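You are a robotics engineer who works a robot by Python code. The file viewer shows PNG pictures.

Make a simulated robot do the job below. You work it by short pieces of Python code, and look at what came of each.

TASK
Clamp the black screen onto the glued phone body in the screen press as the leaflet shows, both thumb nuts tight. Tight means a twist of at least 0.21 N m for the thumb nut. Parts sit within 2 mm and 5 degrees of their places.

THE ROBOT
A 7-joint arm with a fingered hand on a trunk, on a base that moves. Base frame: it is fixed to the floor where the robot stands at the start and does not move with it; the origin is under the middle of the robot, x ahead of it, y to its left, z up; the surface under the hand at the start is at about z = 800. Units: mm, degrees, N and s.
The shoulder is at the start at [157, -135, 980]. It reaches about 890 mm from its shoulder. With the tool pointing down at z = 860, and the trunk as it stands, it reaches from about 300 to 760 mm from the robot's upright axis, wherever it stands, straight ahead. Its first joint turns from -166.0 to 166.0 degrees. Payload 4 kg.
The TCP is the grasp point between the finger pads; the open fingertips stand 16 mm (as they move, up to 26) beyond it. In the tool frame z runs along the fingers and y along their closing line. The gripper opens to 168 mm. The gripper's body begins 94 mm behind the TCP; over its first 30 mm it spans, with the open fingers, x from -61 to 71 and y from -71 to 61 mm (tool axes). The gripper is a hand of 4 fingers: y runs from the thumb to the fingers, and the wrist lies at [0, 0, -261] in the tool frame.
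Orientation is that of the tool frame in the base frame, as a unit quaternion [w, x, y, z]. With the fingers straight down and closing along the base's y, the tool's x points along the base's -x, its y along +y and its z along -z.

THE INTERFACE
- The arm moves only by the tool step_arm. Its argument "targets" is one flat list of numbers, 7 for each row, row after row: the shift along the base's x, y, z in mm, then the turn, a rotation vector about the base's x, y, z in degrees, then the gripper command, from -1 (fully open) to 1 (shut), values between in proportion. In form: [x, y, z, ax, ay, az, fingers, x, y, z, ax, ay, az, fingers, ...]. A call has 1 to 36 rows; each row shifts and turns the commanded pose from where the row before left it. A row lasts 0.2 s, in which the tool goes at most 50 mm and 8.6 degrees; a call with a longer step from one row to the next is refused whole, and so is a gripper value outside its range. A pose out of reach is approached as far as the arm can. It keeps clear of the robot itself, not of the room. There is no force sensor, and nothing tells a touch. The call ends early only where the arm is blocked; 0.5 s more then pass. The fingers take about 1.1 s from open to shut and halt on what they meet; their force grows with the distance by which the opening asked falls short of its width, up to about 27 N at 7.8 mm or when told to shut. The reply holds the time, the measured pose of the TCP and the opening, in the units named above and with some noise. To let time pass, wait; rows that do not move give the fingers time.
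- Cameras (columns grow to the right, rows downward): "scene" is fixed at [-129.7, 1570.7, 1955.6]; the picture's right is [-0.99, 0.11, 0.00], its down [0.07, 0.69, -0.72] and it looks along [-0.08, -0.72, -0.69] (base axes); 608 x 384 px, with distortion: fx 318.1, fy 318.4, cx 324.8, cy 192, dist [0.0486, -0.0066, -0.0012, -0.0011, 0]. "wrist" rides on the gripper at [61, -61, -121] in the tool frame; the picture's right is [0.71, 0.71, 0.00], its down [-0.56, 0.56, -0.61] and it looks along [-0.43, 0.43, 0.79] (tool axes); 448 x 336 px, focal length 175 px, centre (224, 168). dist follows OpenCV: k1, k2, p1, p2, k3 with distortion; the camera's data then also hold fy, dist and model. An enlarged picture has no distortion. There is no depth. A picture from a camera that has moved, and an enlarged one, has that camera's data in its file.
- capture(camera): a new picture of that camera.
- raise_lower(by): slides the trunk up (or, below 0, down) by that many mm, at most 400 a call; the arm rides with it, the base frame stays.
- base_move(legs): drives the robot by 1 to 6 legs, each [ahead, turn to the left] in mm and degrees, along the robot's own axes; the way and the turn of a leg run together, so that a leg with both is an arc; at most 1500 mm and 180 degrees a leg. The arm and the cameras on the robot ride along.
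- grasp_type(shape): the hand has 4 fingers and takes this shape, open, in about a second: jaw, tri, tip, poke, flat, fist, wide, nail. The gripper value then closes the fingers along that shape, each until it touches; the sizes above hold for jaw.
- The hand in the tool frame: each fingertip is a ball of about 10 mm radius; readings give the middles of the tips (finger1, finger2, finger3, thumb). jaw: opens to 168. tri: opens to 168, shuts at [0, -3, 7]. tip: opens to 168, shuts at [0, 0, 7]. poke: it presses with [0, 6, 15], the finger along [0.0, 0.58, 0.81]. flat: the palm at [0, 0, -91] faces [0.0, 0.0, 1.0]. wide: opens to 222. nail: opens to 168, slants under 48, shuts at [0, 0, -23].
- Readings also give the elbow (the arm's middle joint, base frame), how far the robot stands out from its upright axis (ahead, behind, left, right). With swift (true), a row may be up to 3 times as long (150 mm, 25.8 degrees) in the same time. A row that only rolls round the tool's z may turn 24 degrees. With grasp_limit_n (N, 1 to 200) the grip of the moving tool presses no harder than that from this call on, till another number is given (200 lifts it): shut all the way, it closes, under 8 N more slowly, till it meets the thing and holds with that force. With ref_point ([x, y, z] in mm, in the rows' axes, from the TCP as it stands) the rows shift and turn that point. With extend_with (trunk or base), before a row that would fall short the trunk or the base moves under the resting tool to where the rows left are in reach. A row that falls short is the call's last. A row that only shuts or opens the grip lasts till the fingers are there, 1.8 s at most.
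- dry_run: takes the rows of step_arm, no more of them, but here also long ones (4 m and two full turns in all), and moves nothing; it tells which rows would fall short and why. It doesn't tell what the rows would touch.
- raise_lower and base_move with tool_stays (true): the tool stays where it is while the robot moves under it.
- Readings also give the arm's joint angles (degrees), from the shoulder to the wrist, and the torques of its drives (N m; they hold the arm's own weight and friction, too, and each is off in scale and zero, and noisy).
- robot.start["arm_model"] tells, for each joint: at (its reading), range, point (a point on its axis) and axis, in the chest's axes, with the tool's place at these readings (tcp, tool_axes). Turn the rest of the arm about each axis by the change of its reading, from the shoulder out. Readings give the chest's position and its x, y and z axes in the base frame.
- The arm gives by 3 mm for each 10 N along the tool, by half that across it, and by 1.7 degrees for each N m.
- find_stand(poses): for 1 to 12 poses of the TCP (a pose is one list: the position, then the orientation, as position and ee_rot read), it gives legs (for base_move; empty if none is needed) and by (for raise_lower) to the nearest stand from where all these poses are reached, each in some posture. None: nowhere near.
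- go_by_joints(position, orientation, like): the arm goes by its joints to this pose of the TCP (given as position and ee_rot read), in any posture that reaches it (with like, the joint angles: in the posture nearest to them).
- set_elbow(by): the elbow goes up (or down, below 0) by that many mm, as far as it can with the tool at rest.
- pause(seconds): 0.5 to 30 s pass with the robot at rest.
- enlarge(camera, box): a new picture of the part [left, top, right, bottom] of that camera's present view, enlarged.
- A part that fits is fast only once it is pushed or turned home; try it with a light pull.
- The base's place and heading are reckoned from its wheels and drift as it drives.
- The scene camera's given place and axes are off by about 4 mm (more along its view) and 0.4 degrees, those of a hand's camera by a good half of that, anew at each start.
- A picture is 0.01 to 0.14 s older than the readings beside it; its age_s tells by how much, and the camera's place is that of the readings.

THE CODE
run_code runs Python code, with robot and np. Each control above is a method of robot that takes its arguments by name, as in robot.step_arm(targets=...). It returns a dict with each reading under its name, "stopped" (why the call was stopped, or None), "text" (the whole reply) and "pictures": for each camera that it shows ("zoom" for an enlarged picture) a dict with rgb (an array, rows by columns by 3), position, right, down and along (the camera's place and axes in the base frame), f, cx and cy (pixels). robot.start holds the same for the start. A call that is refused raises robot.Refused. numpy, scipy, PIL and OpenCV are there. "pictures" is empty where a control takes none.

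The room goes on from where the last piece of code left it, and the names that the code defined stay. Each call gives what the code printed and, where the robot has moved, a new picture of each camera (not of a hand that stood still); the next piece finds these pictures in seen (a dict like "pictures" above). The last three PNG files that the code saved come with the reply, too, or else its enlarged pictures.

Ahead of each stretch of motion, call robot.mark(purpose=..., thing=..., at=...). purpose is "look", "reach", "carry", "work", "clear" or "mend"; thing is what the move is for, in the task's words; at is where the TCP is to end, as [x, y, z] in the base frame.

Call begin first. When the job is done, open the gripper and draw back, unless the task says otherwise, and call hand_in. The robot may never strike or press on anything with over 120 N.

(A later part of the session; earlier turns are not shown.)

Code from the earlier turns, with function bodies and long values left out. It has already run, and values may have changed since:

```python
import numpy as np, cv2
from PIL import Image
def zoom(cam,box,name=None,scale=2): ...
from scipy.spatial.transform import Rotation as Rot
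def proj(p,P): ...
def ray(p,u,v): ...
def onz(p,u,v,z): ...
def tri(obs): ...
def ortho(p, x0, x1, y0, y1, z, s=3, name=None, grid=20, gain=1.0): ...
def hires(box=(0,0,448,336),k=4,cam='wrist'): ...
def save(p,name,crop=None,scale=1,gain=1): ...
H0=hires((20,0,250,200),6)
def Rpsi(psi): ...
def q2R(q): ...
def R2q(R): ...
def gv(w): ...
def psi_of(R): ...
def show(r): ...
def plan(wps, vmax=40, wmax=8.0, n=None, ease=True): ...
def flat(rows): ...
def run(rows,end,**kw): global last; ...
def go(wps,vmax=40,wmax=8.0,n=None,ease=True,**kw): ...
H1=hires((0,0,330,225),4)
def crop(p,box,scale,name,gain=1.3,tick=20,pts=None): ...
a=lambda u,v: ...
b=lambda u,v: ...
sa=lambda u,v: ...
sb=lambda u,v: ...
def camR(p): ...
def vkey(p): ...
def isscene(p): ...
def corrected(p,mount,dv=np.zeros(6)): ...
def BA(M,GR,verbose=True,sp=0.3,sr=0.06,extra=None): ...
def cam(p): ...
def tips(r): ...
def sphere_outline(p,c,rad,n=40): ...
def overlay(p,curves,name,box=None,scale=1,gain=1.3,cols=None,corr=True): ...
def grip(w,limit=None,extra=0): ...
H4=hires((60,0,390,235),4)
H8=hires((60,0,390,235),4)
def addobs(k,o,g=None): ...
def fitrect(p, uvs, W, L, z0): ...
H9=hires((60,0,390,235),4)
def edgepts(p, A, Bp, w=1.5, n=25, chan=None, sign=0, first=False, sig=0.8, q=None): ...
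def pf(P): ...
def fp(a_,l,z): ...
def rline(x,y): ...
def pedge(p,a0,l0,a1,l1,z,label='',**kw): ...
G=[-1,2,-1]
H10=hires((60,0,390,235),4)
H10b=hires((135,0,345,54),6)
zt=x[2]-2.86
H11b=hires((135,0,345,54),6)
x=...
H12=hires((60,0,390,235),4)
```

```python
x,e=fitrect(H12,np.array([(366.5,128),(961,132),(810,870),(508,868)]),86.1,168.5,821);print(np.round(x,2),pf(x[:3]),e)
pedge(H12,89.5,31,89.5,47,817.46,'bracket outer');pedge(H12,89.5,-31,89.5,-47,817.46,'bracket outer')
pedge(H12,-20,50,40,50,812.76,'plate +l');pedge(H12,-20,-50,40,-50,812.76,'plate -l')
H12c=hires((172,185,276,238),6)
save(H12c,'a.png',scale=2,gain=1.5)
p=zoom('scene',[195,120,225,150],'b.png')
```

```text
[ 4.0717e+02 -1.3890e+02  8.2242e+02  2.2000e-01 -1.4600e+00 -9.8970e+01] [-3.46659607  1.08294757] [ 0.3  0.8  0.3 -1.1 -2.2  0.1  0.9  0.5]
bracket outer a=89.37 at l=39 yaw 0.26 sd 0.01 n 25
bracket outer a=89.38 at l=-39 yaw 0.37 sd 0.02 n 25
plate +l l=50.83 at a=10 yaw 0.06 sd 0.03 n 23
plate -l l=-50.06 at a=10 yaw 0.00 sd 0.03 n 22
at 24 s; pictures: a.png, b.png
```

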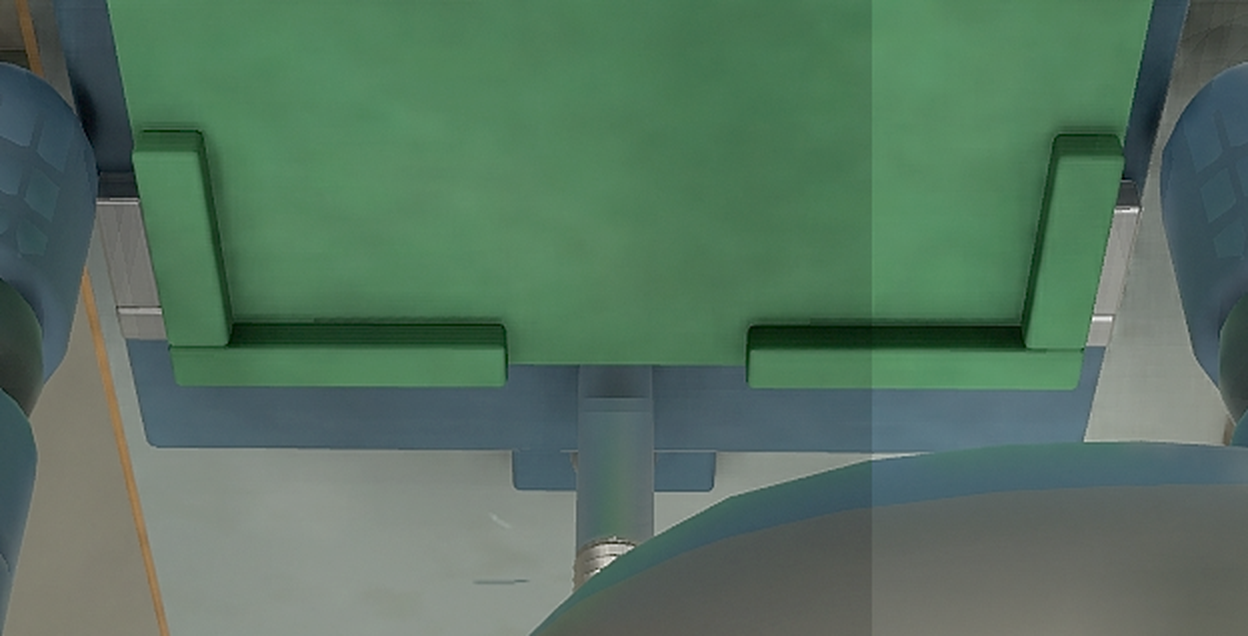

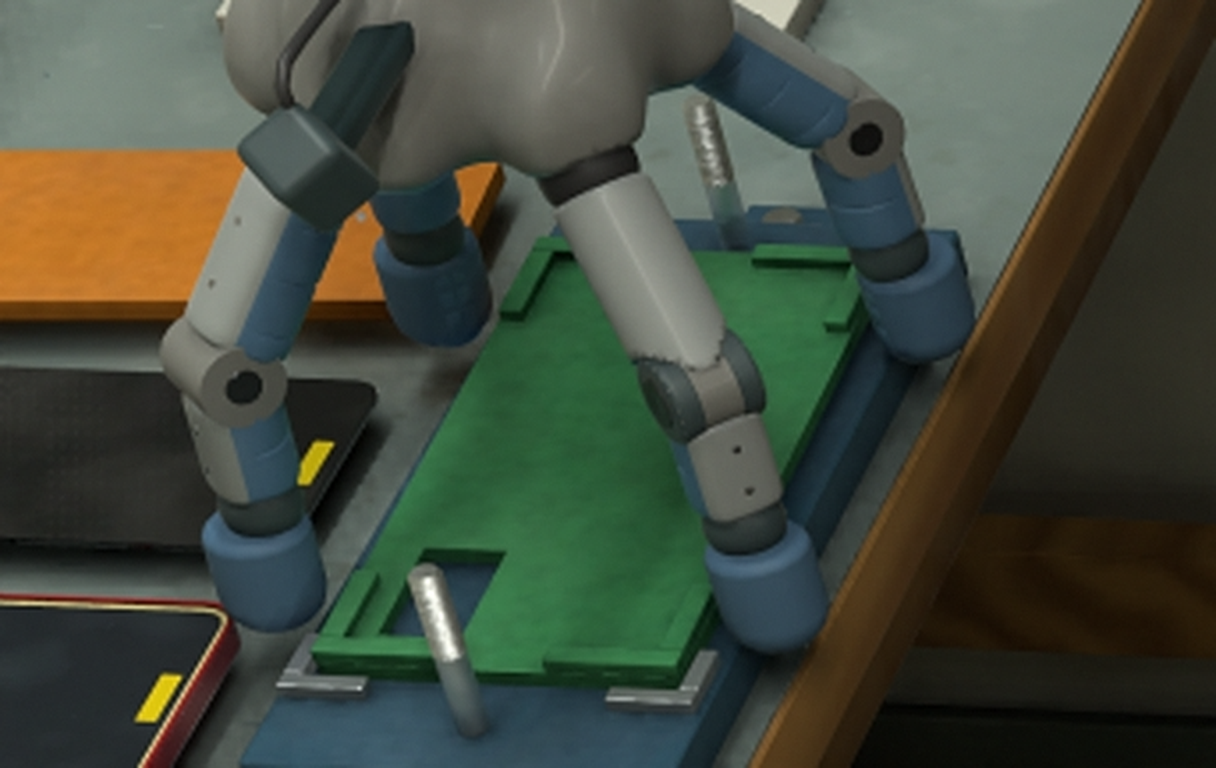

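```python
robot.mark(purpose='mend',thing='green mould',at=[406.7,-134.5,830.5])
r=run([[-0.2,0,2.0,0,0,0,gv(140)],[0,0,0,0,0,0,1]],[406.2,-137.5,830.5,80.7,0],grasp_limit_n=3)
H13=hires((60,0,390,235),4)
save(H13,'a.png',gain=1.3)
print(np.round(tips(r),1))
```

```text
t 25.4 pos [407.1, -137.5, 830.2] psi 80.89 zaxis [ 6.0e-04 -1.9e-03 -1.0e+00] w 125.3 stopped None
  tips [[72.3, 0.0, 6.6], [0.0, 72.8, 7.2], [-72.3, 0.0, 8.2], [-0.4, -71.6, 7.1]] 
  q [59.0, -60.0, 8.8, 138.3, 0.0, 32.9, 55.1] tau [-0.13, 0.32, -8.89, -4.59, -0.05, 0.0, 0.01] chest [0.4, -0.6, 1060.1]
  cmd [ 406.2 -137.5  830.5] 80.7 0.0 rows 2
[[ 465.7  -95.1  823.6]
 [ 449.8 -196.5  823.1]
 [ 348.5 -179.9  822. ]
 [ 364.8  -79.7  823. ]]
at 25 s; pictures: scene, wrist, a.png
```

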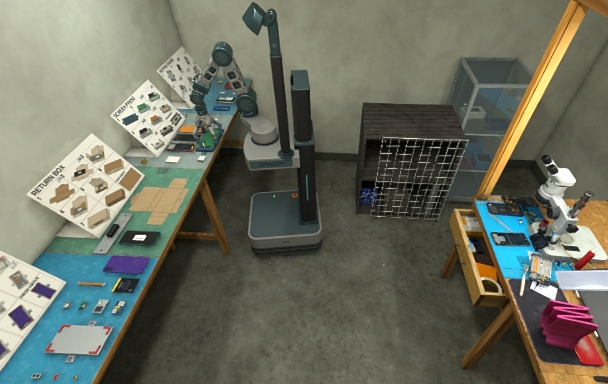

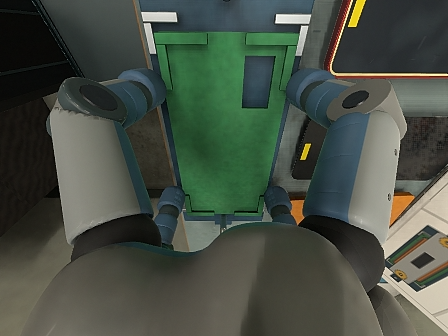

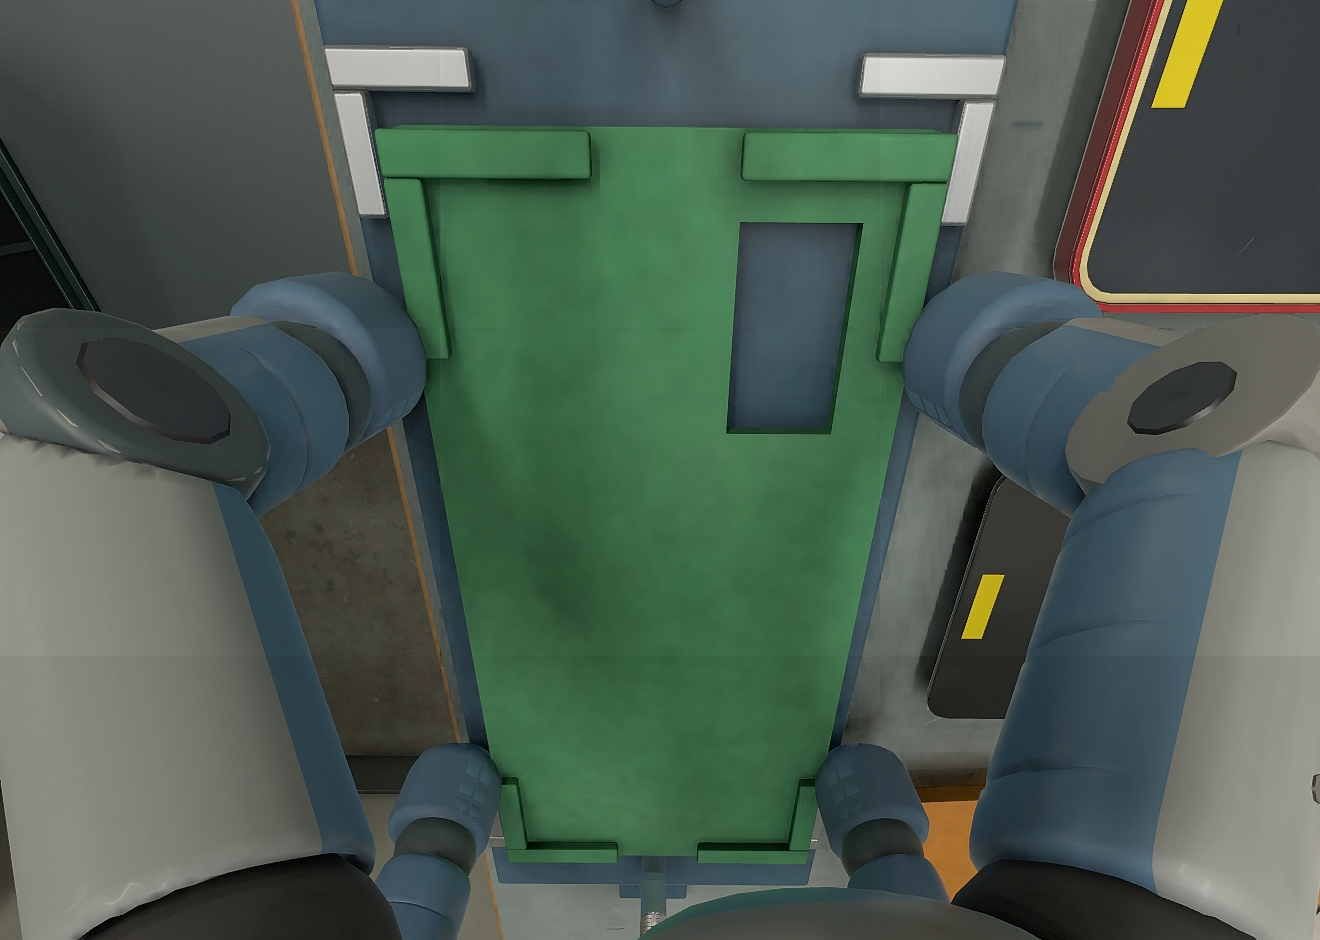

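```python
r=go([((406.2+0.66-0.5,-137.5+3.95,830.2),80.6,0)],n=3)
H14=hires((60,0,390,235),4)
save(H14,'a.png',gain=1.3)
```

```text
t 26.1 pos [407.7, -134.4, 830.7] psi 80.89 zaxis [ 6.0e-04 -1.9e-03 -1.0e+00] w 125.8 stopped None
  tips [[72.3, 0.0, 6.6], [0.0, 72.8, 7.2], [-72.3, 0.0, 8.2], [-0.2, -71.9, 5.7]] 
  q [58.6, -60.2, 8.7, 138.5, 0.0, 32.8, 55.8] tau [-0.23, 0.09, -9.31, -4.29, -0.2, -0.06, 0.04] chest [0.5, -0.6, 1060.1]
  cmd [ 406.36 -133.55  830.2 ] 80.6 0.0 rows 3
at 26 s; pictures: scene, wrist, a.png
```

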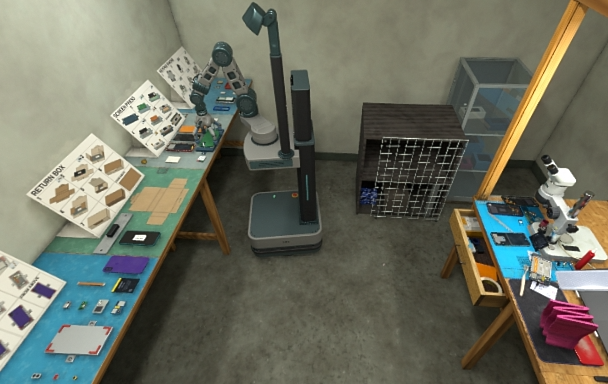

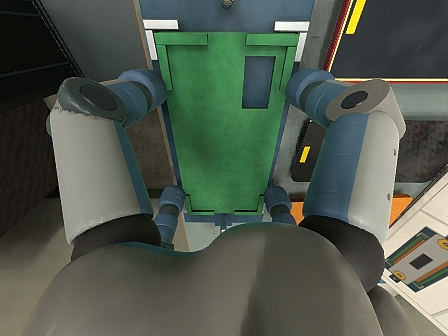

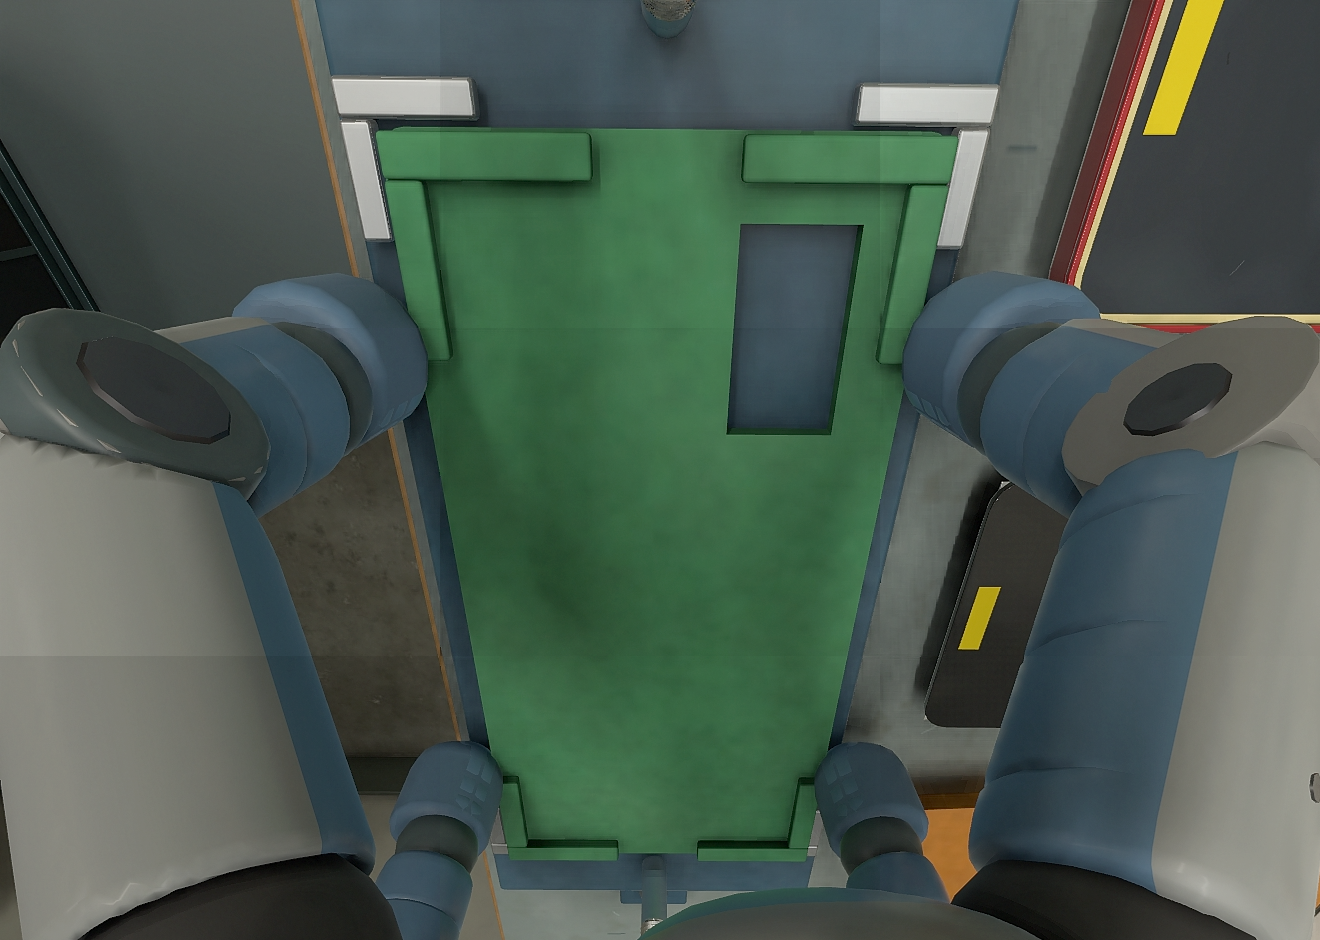

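```python
def mouldfit(H,uv):
    x,e=fitrect(H,np.array(uv),86.1,168.5,821);print(np.round(x,2),pf(x[:3]),e)
    R=Rot.from_euler('xyz',x[3:],degrees=True)
    print('ends',[ (np.round(pf(x[:3]+R.apply([s*84.25,0,0])),2),round((x[:3]+R.apply([s*84.25,0,0]))[2],2)) for s in(-1,1)])
    pedge(H,89.5,31,89.5,47,817.46,'bracket outer');pedge(H,89.5,-31,89.5,-47,817.46,'bracket outer')
    pedge(H,-20,50,35,50,812.76,'plate +l');pedge(H,-20,-50,35,-50,812.76,'plate -l')
mouldfit(H14,[(375,130),(958,135),(808,861),(511,860)])
H14c=hires((172,185,276,238),6)
save(H14c,'a.png',scale=2,gain=1.5)
```

```text
[ 4.0818e+02 -1.3467e+02  8.2192e+02 -5.0000e-02 -1.0400e+00 -9.9040e+01] [0.87127461 1.38270064] [ 0.3  0.7  0.3 -0.9 -1.6  0.1  0.5  0.4]
ends [(array([85.11,  0.78]), np.float64(820.38)), (array([-83.36,   1.98]), np.float64(823.45))]
bracket outer a=90.72 at l=39 yaw 0.28 sd 0.02 n 25
bracket outer a=90.72 at l=-39 yaw 0.38 sd 0.02 n 25
plate +l l=51.10 at a=8 yaw 0.03 sd 0.03 n 24
plate -l l=-49.79 at a=8 yaw 0.08 sd 0.03 n 23
at 26 s; pictures: a.png
```

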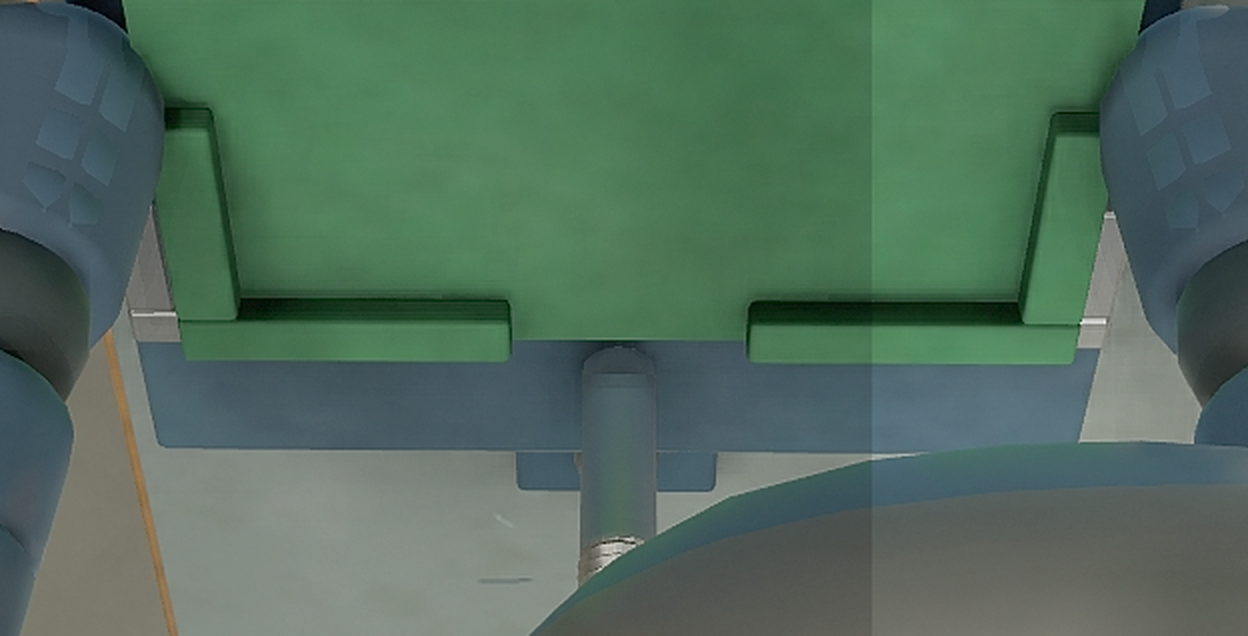

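```python
r=go([((405.4,-133.3,829.7),79.9,0)],n=2)
H15=hires((60,0,390,235),4)
save(H15,'a.png',gain=1.3)
H15c=hires((172,185,276,238),6)
save(H15c,'b.png',scale=2,gain=1.5)
```

```text
t 26.7 pos [406.4, -132.7, 829.6] psi 79.91 zaxis [ 0.0013  0.0025 -1.    ] w 125.9 stopped None
  tips [[71.7, 0.0, 7.1], [0.0, 72.8, 7.2], [-72.3, 0.0, 8.2], [-0.2, -71.9, 5.7]] 
  q [62.0, -64.8, 10.5, 136.6, 0.0, 32.9, 57.8] tau [0.02, -0.13, -8.86, -3.98, -0.22, -0.1, 0.11] chest [-0.4, 0.1, 1060.0]
  cmd [ 405.4 -133.3  829.7] 79.9 0.0 rows 2
at 27 s; pictures: scene, wrist, a.png, b.png
```

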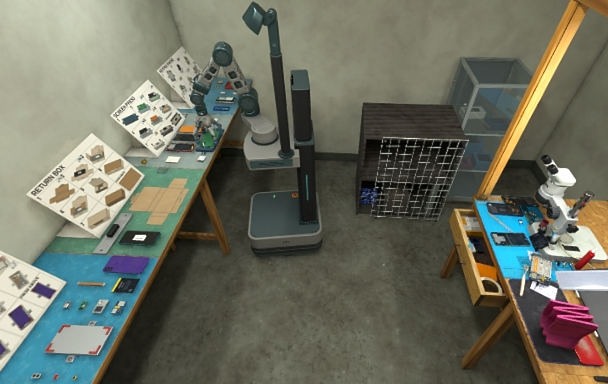

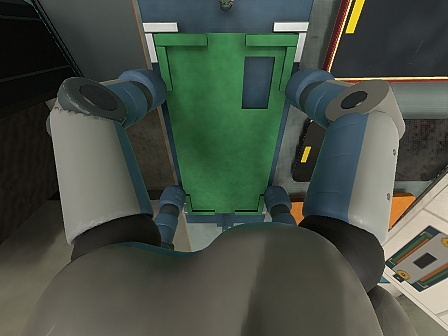

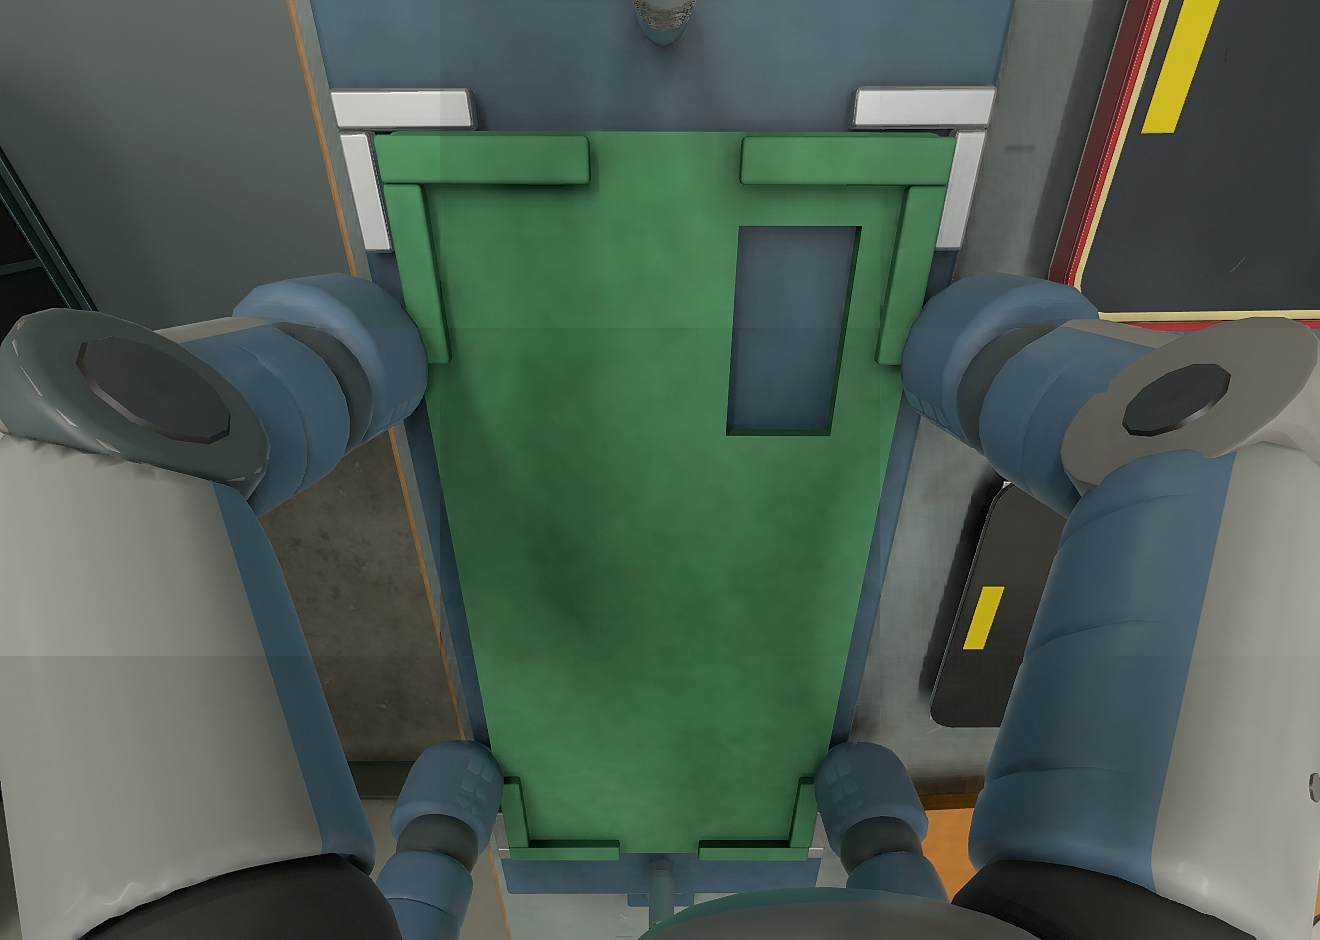

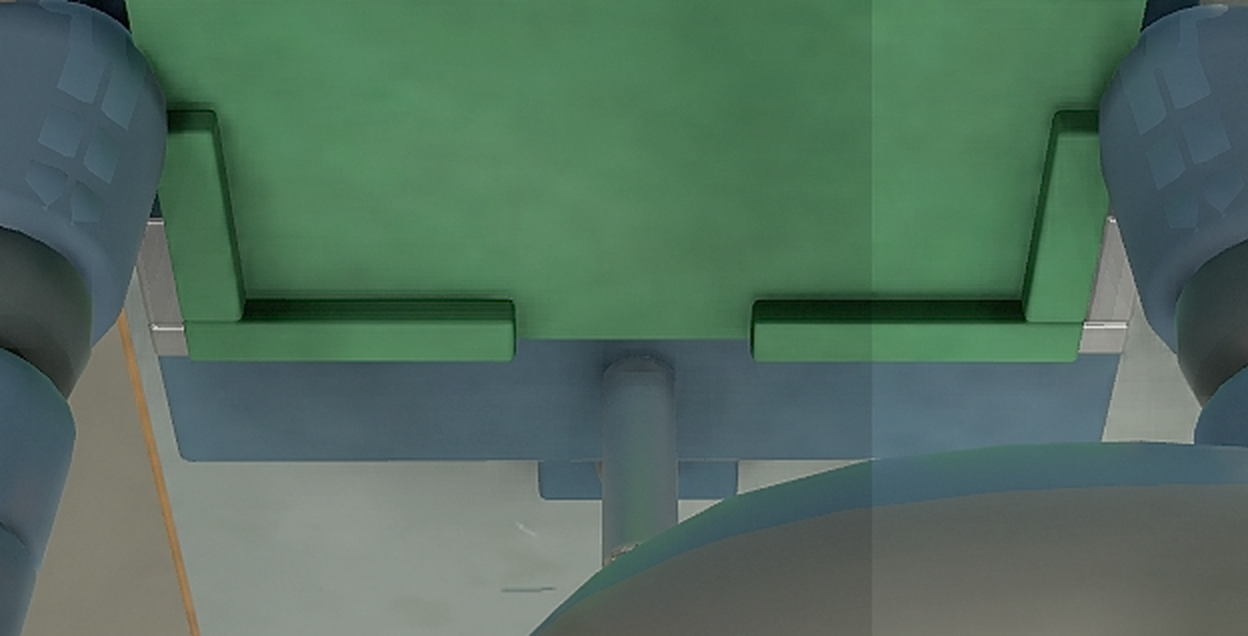

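```python
robot.mark(purpose='clear',thing='green mould',at=[405.4,-133.3,831])
r=run([[0,0,1.0,0,0,0,gv(143)],[0,0,0,0,0,0,gv(143)]],[405.4,-133.3,830.7,79.9,143])
H16=hires((60,0,390,235),4)
save(H16,'a.png',gain=1.3)
H16c=hires((172,185,276,238),6)
save(H16c,'b.png',scale=2,gain=1.5)
p=zoom('scene',[195,120,225,150],'c.png')
```

```text
t 27.6 pos [405.3, -134.6, 830.6] psi 79.91 zaxis [-0.0012  0.0038 -1.    ] w 143.3 stopped None
  tips [[80.0, 0.2, 6.9], [-0.1, 81.0, 7.2], [-80.5, 0.1, 6.2], [0.4, -80.9, 6.8]] 
  q [62.0, -64.7, 10.2, 136.6, -0.1, 33.1, 57.7] tau [-0.53, 0.21, -9.68, -4.56, 0.04, 0.0, 0.05] chest [-0.2, 0.2, 1059.8]
  cmd [ 405.4 -133.3  830.7] 79.9 143.0 rows 2
at 28 s; pictures: scene, wrist, a.png, b.png, c.png
```

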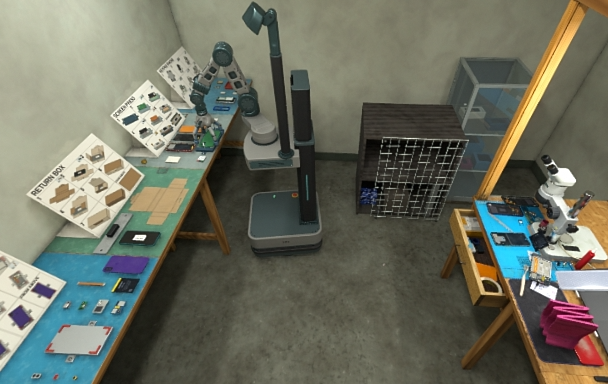

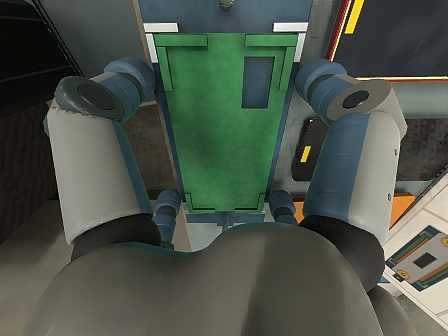

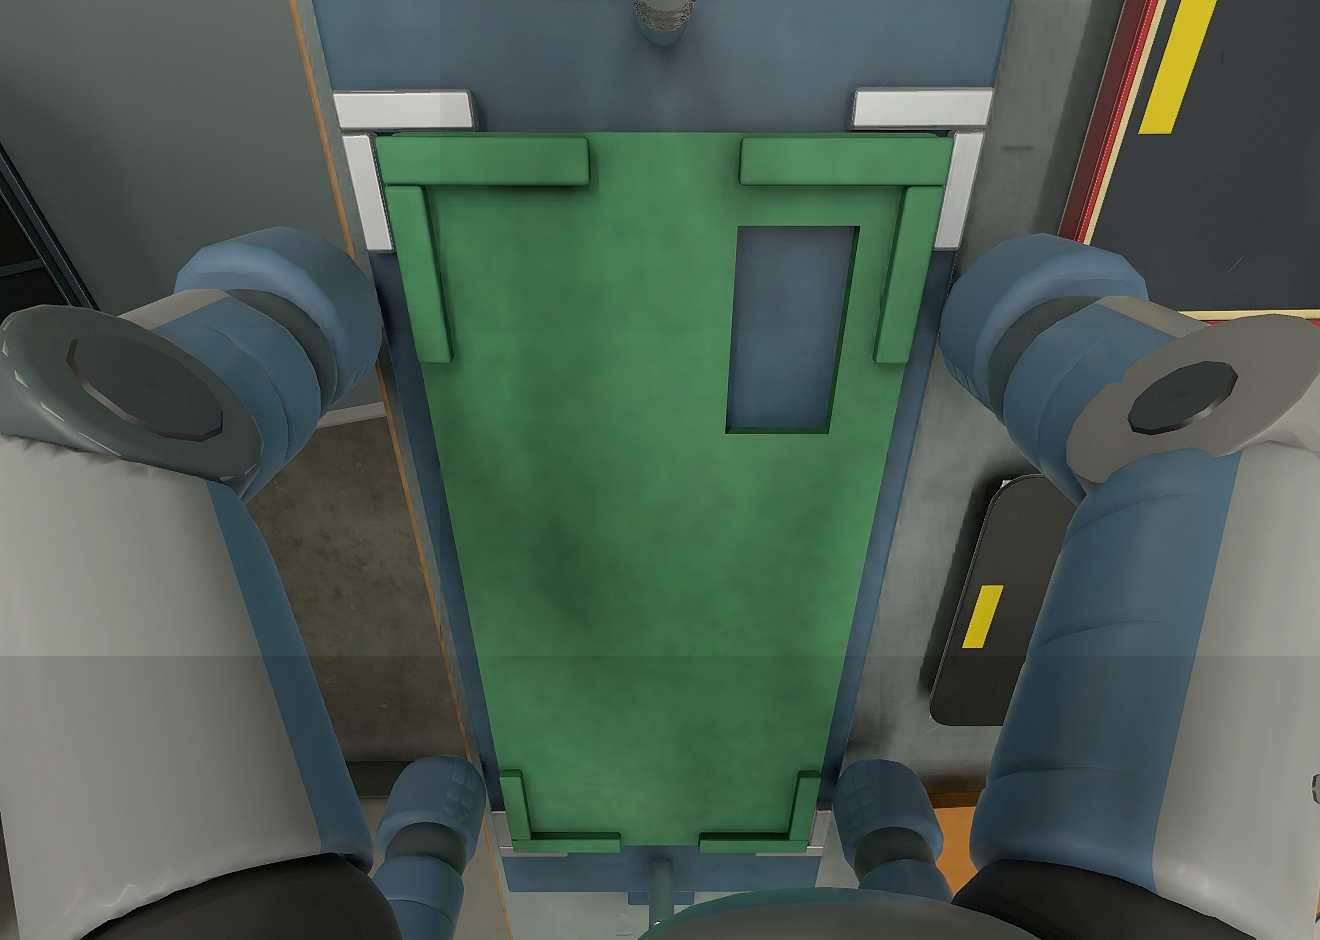

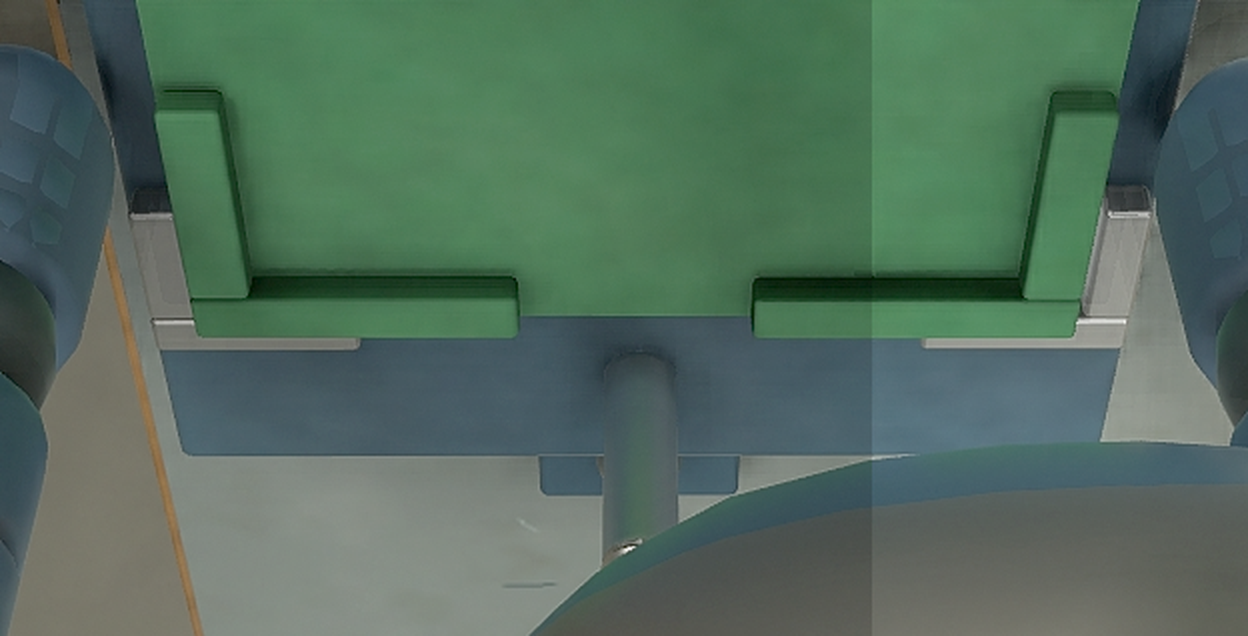

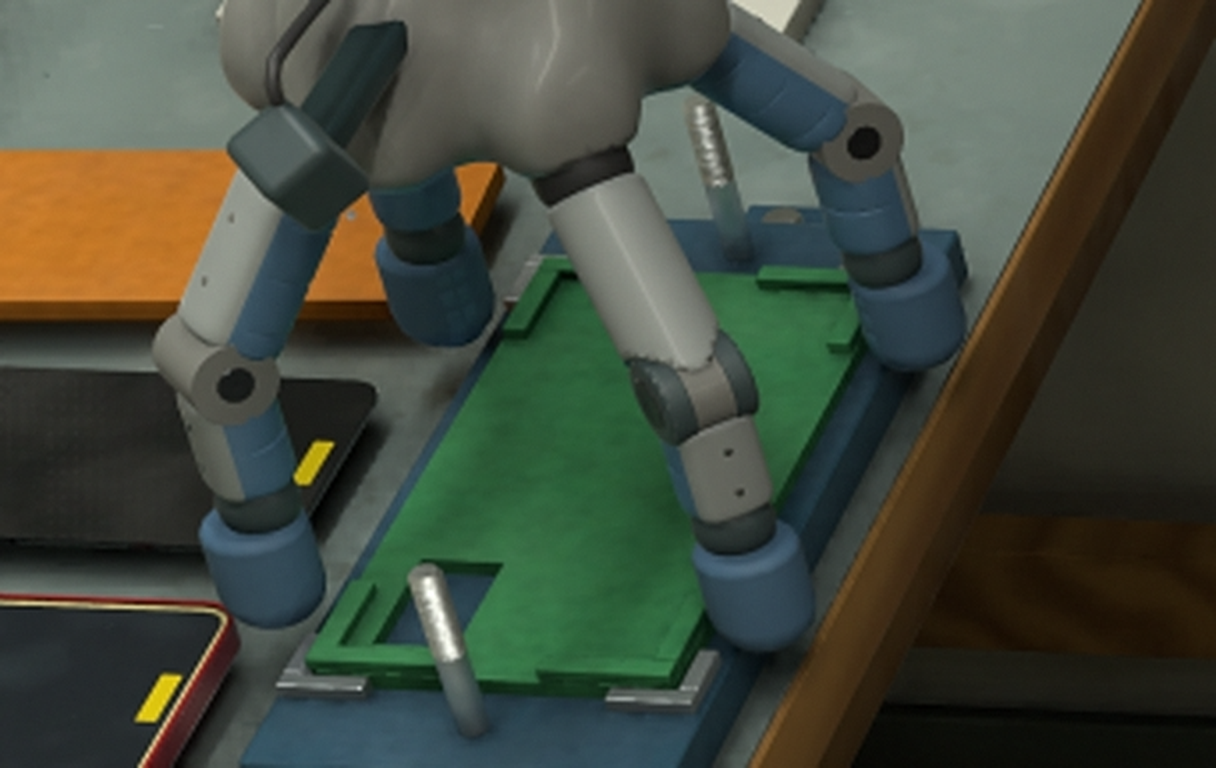

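```python
mouldfit(H16,[(376,136),(953,137),(806,853),(514,852)])
q=cam(H16)
for nm,(u,v) in {'near inner -l':(424,186),'near inner +l':(906,186),'side wall end -l':(452,361),'side wall end +l':(876,362)}.items(): print(nm,np.round(pf(onz(q,u,v,820.6)),2))
q=cam(H16c)
for nm,(u,v) in {'far inner -l':(250/2,298/2),'far inner +l':(1024/2,300/2),'far wall end -l':(222/2,110/2),'far wall end +l':(1052/2,112/2),'far outer':(636/2,337/2)}.items(): print(nm,np.round(pf(onz(q,u,v,820.6)),2))
ortho(cam(H1),470,670,-130,-10,815.3,5,'a.png',grid=10,gain=1.3)
ortho(cam(H0),470,670,-130,-10,815.3,5,'b.png',grid=10,gain=1.3)
ortho(cam(H4),470,670,-130,-10,815.3,5,'c.png',grid=10,gain=1.3)
```

```text
[ 4.0873e+02 -1.3474e+02  8.2092e+02  6.0000e-02 -1.6000e-01 -9.9720e+01] [0.88623503 1.94115666] [ 0.1  0.2  0.1 -0.3 -0.8  0.1  0.5  0.2]
ends [(array([85.13,  2.34]), np.float64(820.69)), (array([-83.36,   1.54]), np.float64(821.16))]
bracket outer a=90.25 at l=39 yaw 0.21 sd 0.01 n 24
bracket outer a=90.35 at l=-39 yaw 0.40 sd 0.03 n 25
plate +l l=49.83 at a=8 yaw 0.61 sd 0.72 n 25
plate -l l=-49.45 at a=8 yaw -0.54 sd 1.09 n 25
near inner -l [ 79.19 -34.82]
near inner +l [78.9  39.72]
side wall end -l [ 53.69 -35.15]
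side wall end +l [53.26 39.91]
far inner -l [-77.9  -35.99]
far inner +l [-78.28  39.38]
far wall end -l [-51.68 -35.53]
far wall end +l [-52.06  38.94]
far outer [-83.94   1.61]
at 28 s; pictures: a.png, b.png, c.png
```

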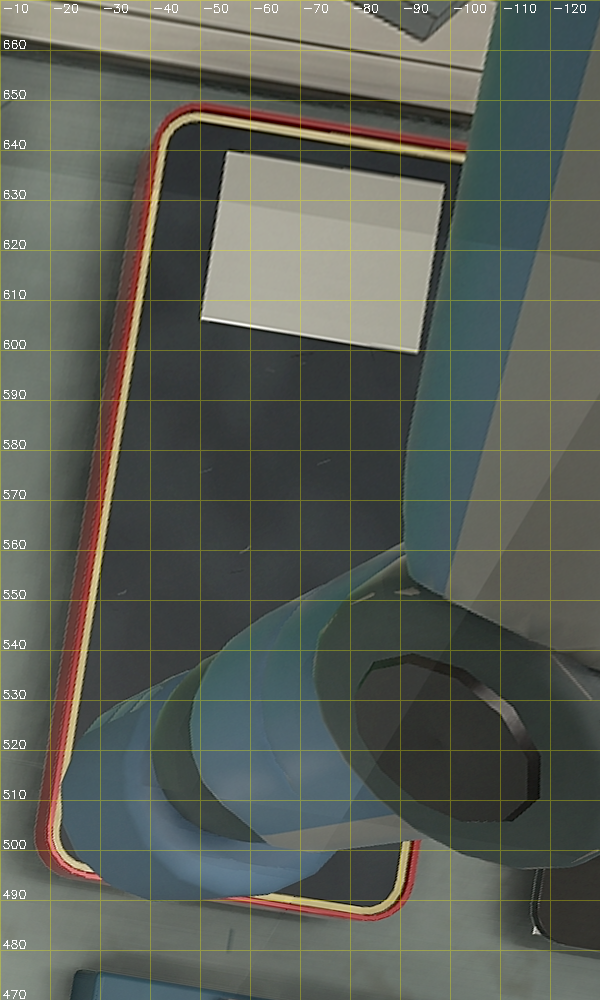

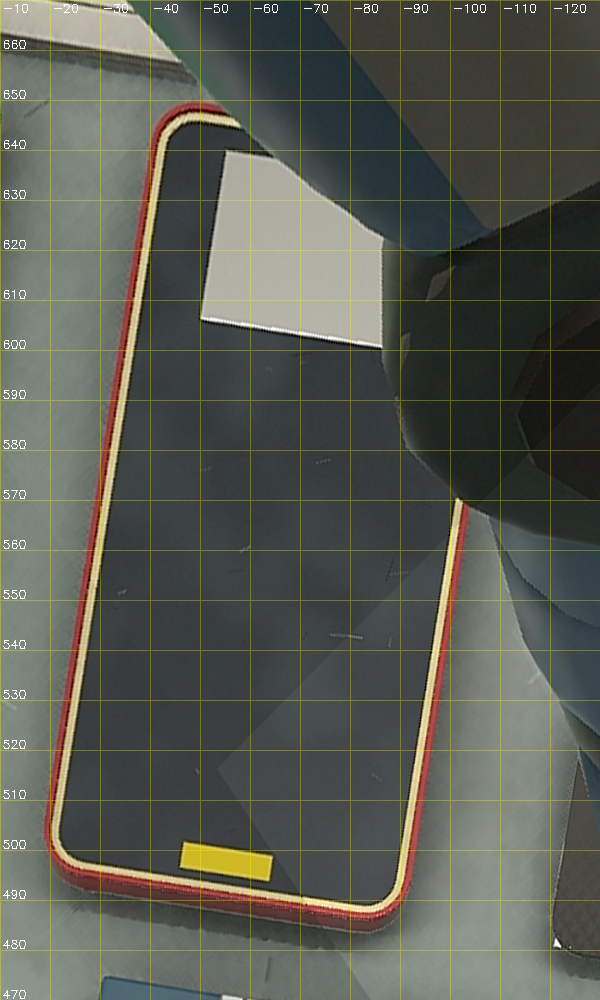

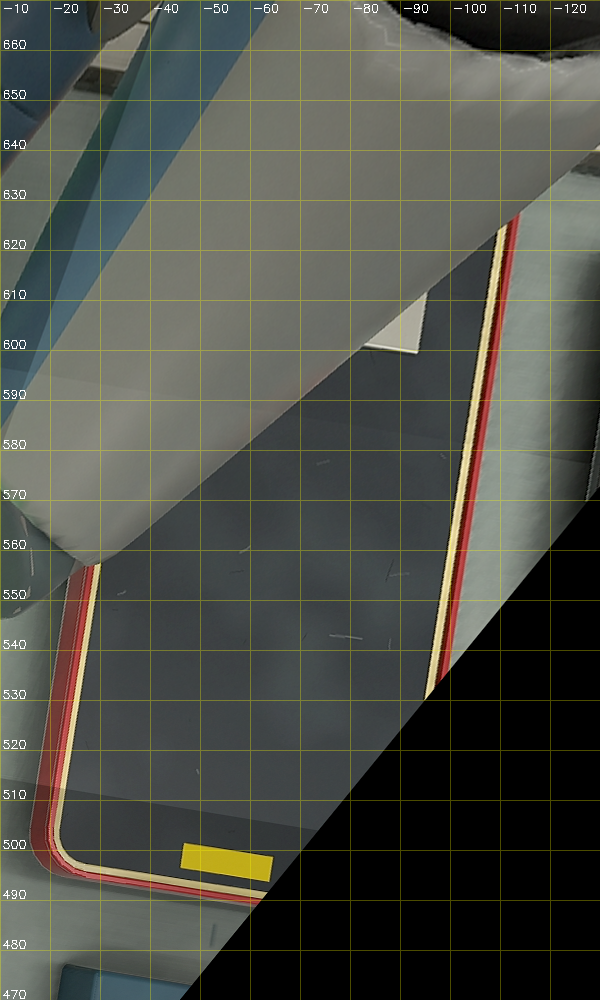

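```python
class Fr:
    # frame: a along ang, l to the right of it
    def __init__(s,c,ang): s.c=np.array(c[:2],float); s.ang=ang; s.u=np.array([np.cos(np.radians(ang)),np.sin(np.radians(ang))]); s.v=np.array([s.u[1],-s.u[0]])
    def to(s,P): d=np.asarray(P,float)[...,:2]-s.c; return np.stack([d@s.u,d@s.v],-1)
    def at(s,a_,l,z): return np.r_[s.c+a_*s.u+l*s.v,z]
    def edge(s,p,a0,l0,a1,l1,z,label='',quiet=False,**kw):
        E=s.to(edgepts(p,s.at(a0,l0,z),s.at(a1,l1,z),**kw))
        if abs(a1-a0)>abs(l1-l0):
            co,sd,n=rline(E[:,0],E[:,1]); m=(a0+a1)/2; t='l=%.2f at a=%.0f yaw %.2f'%(np.polyval(co,m),m,-np.degrees(co[0]))
        else:
            co,sd,n=rline(E[:,1],E[:,0]); m=(l0+l1)/2; t='a=%.2f at l=%.0f yaw %.2f'%(np.polyval(co,m),m,np.degrees(co[0]))
        if not quiet: print(label,t,'sd %.2f n %d'%(sd,n))
        return co
    def ortho(s,p,a0,a1,l0,l1,z,sc=5,name=None,gain=1.3,grid=10):
        # picture: up = +a, right = +l
        A=a1-(np.arange(int((a1-a0)*sc))+.5)/sc; L=l0+(np.arange(int((l1-l0)*sc))+.5)/sc
        LL,AA=np.meshgrid(L,A); P=np.concatenate([s.c+AA[...,None]*s.u+LL[...,None]*s.v,np.full(AA.shape+(1,),z)],-1)
        uv=proj(cam(p),P).astype(np.float32)-.5
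        im=cv2.remap(p['rgb'],uv[...,0],uv[...,1],cv2.INTER_CUBIC); im=np.ascontiguousarray((255*(im/255.)**(1/gain)).astype(np.uint8))
        for x in range(int(np.ceil(a0/grid)*grid),int(a1)+1,grid):
            r=int(round((a1-x)*sc-.5)); cv2.line(im,(0,r),(10,r),(255,255,0),1); cv2.putText(im,str(x),(12,r+4),0,.4,(255,255,0),1)
        for y in range(int(np.ceil(l0/grid)*grid),int(l1)+1,grid):
            c=int(round((y-l0)*sc-.5)); cv2.line(im,(c,0),(c,10),(255,255,0),1); cv2.putText(im,str(y),(c-8,22),0,.4,(255,255,0),1)
        if name: Image.fromarray(im).save(name)
        return im
FB=Fr((567.5,-66),171.3)
GL=[0,1,0]
for p,nm in((H0,'H0'),(H1,'H1'),(H4,'H4')):
    try:
        FB.edge(p,-20,33.2,40,33.2,815.3,nm+' glue inner left',w=.8,chan=GL)
    except Exception as ex: print(ex)
FB.edge(H0,10,-33.2,60,-33.2,815.3,'H0 glue inner right',w=.8,chan=GL)
FB.edge(H0,74.2,-20,74.2,20,815.3,'H0 glue inner near',w=.8,chan=GL)
FB.edge(H1,-74.2,-20,-74.2,20,815.3,'H1 glue inner far',w=.8,chan=GL)
FB.edge(H0,10,-36.5,60,-36.5,815.3,'H0 outer right',w=.8,chan=[1,-1,0])
FB.edge(H0,-40,36.5,40,36.5,815.3,'H0 outer left',w=.8,chan=[1,-1,0])
FB.edge(H1,-77.5,-20,-77.5,20,815.3,'H1 outer far',w=.8,chan=[1,-1,0])
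ortho(cam(H1),440,660,-310,-90,810.7,4,'a.png',grid=10,gain=1.3)
ortho(cam(H0),440,660,-310,-90,814.5,4,'b.png',grid=10,gain=1.3)
crop(H12,(900,440,1100,740),4,'c.png',gain=1.8)
```

```text
H0 glue inner left l=33.81 at a=10 yaw -0.06 sd 0.01 n 25
H1 glue inner left l=33.77 at a=10 yaw -0.14 sd 0.03 n 25
H4 glue inner left l=33.52 at a=10 yaw -0.94 sd 0.21 n 24
H0 glue inner right l=-33.90 at a=35 yaw -0.01 sd 0.02 n 25
H0 glue inner near a=74.39 at l=0 yaw 0.24 sd 0.63 n 25
H1 glue inner far a=-74.75 at l=0 yaw -0.26 sd 0.00 n 25
H0 outer right l=-37.03 at a=35 yaw -0.09 sd 0.01 n 25
H0 outer left l=36.95 at a=0 yaw -0.10 sd 0.02 n 25
H1 outer far a=-77.18 at l=0 yaw 0.06 sd 0.06 n 25
at 28 s; pictures: a.png, b.png, c.png
```

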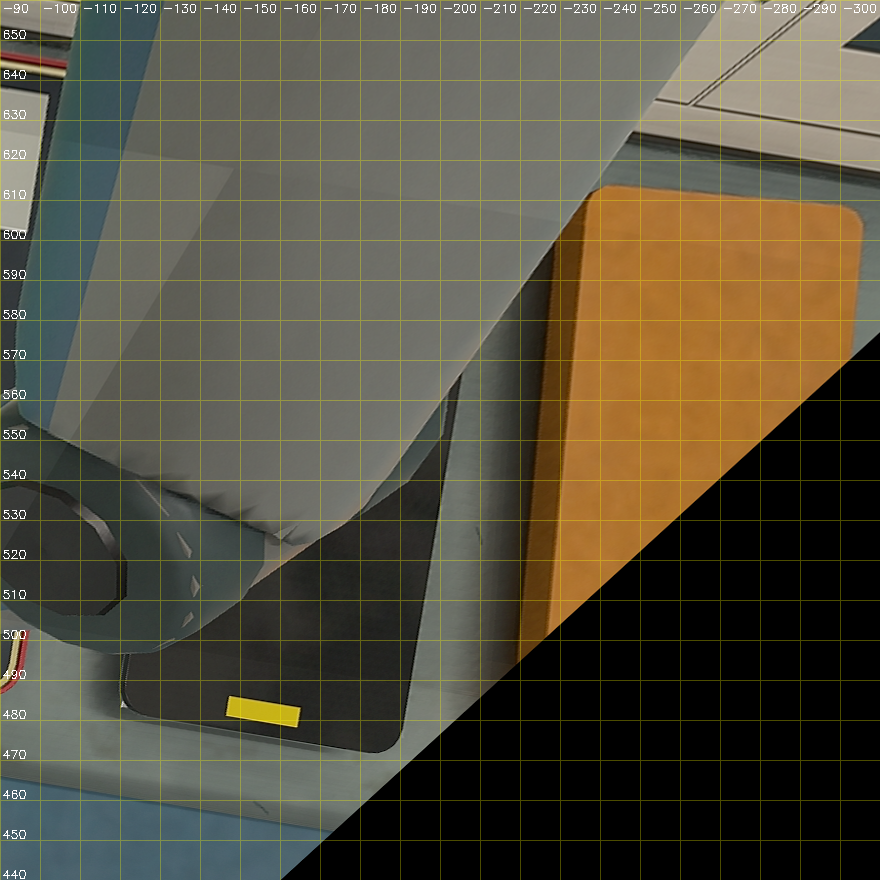

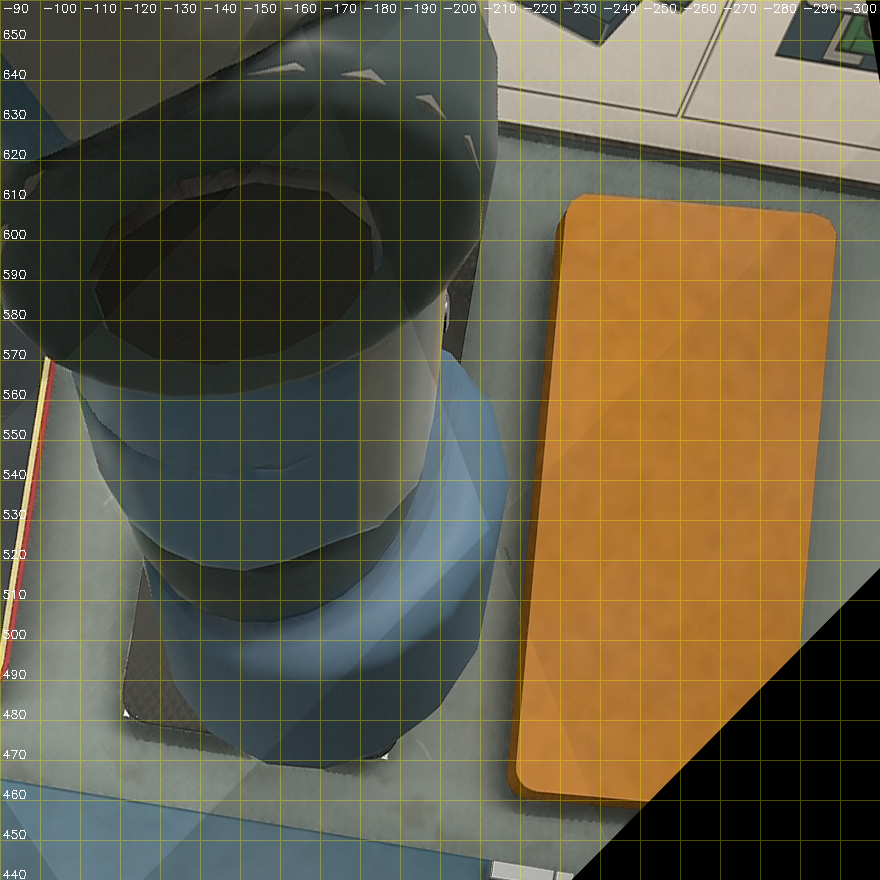

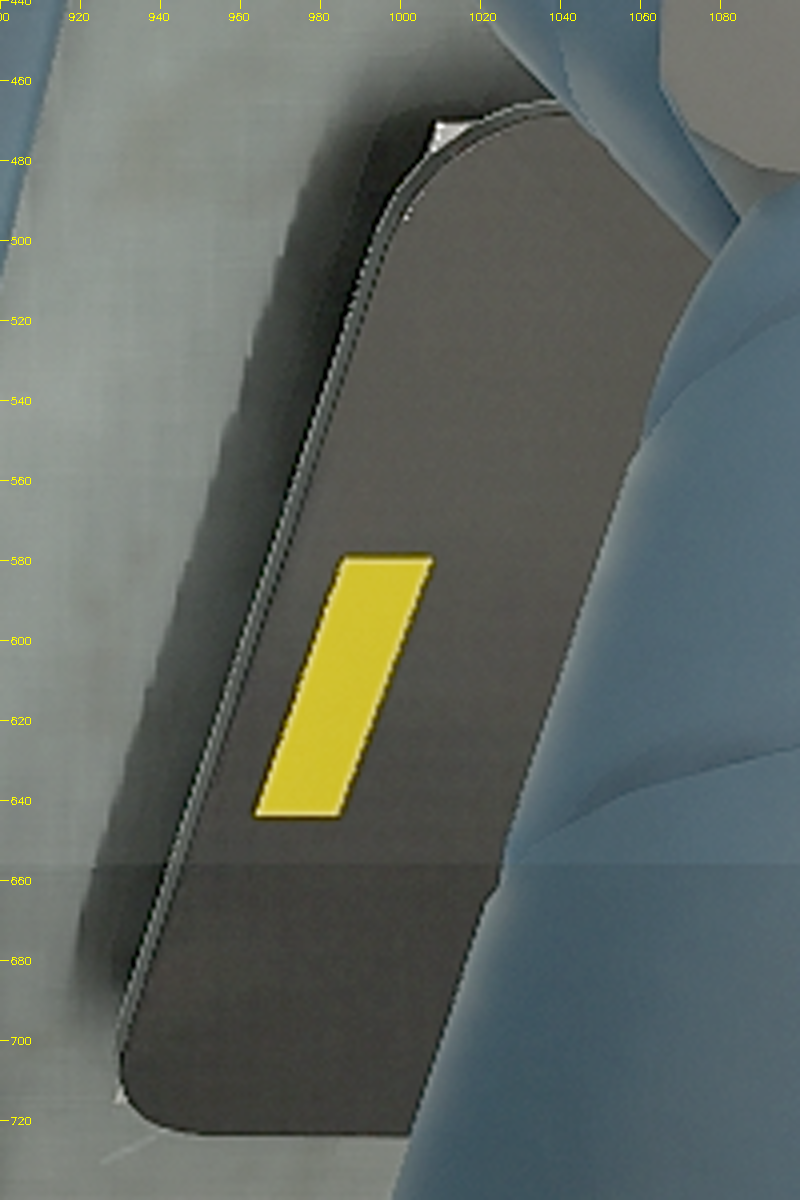

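```python
for z in (815.3,816.3,817.3):
    print(z)
    FB.edge(H0,10,-37,60,-37,z,'H0 outer right',w=1.2,chan=[1,-1,0])
    FB.edge(H4,-50,-38,25,-38,z,'H4 outer right',w=2,chan=[1,-1,0],sign=-1)
    FB.edge(H8,0,-37.5,60,-37.5,z,'H8 outer right',w=2,chan=[1,-1,0],sign=-1)
FB.edge(H4,-50,-33.8,25,-33.8,815.3,'H4 glue inner right',w=.8,chan=GL)
FB.edge(H8,0,-33.8,60,-33.8,815.3,'H8 glue inner right',w=.8,chan=GL)
crop(H4,(140,200,340,420),5,'a.png',gain=1.6)
crop(H10,(1040,150,1240,330),5,'b.png',gain=1.6)
```

```text
815.3
H0 outer right l=-37.15 at a=35 yaw -0.19 sd 0.01 n 25
H4 outer right l=-38.27 at a=-12 yaw -0.23 sd 0.01 n 24
H8 outer right l=-37.18 at a=30 yaw -0.11 sd 0.01 n 25
816.3
H0 outer right l=-37.13 at a=35 yaw -0.19 sd 0.01 n 25
H4 outer right l=-37.27 at a=-12 yaw -0.25 sd 0.01 n 23
H8 outer right l=-37.02 at a=30 yaw -0.11 sd 0.01 n 25
817.3
H0 outer right l=-37.11 at a=35 yaw -0.20 sd 0.01 n 25
H4 outer right l=-36.34 at a=-12 yaw -0.16 sd 0.01 n 23
H8 outer right l=-36.87 at a=30 yaw -0.11 sd 0.01 n 25
H4 glue inner right l=-34.37 at a=-12 yaw -0.10 sd 0.02 n 25
H8 glue inner right l=-34.21 at a=30 yaw -0.09 sd 0.02 n 25
at 28 s; pictures: a.png, b.png
```

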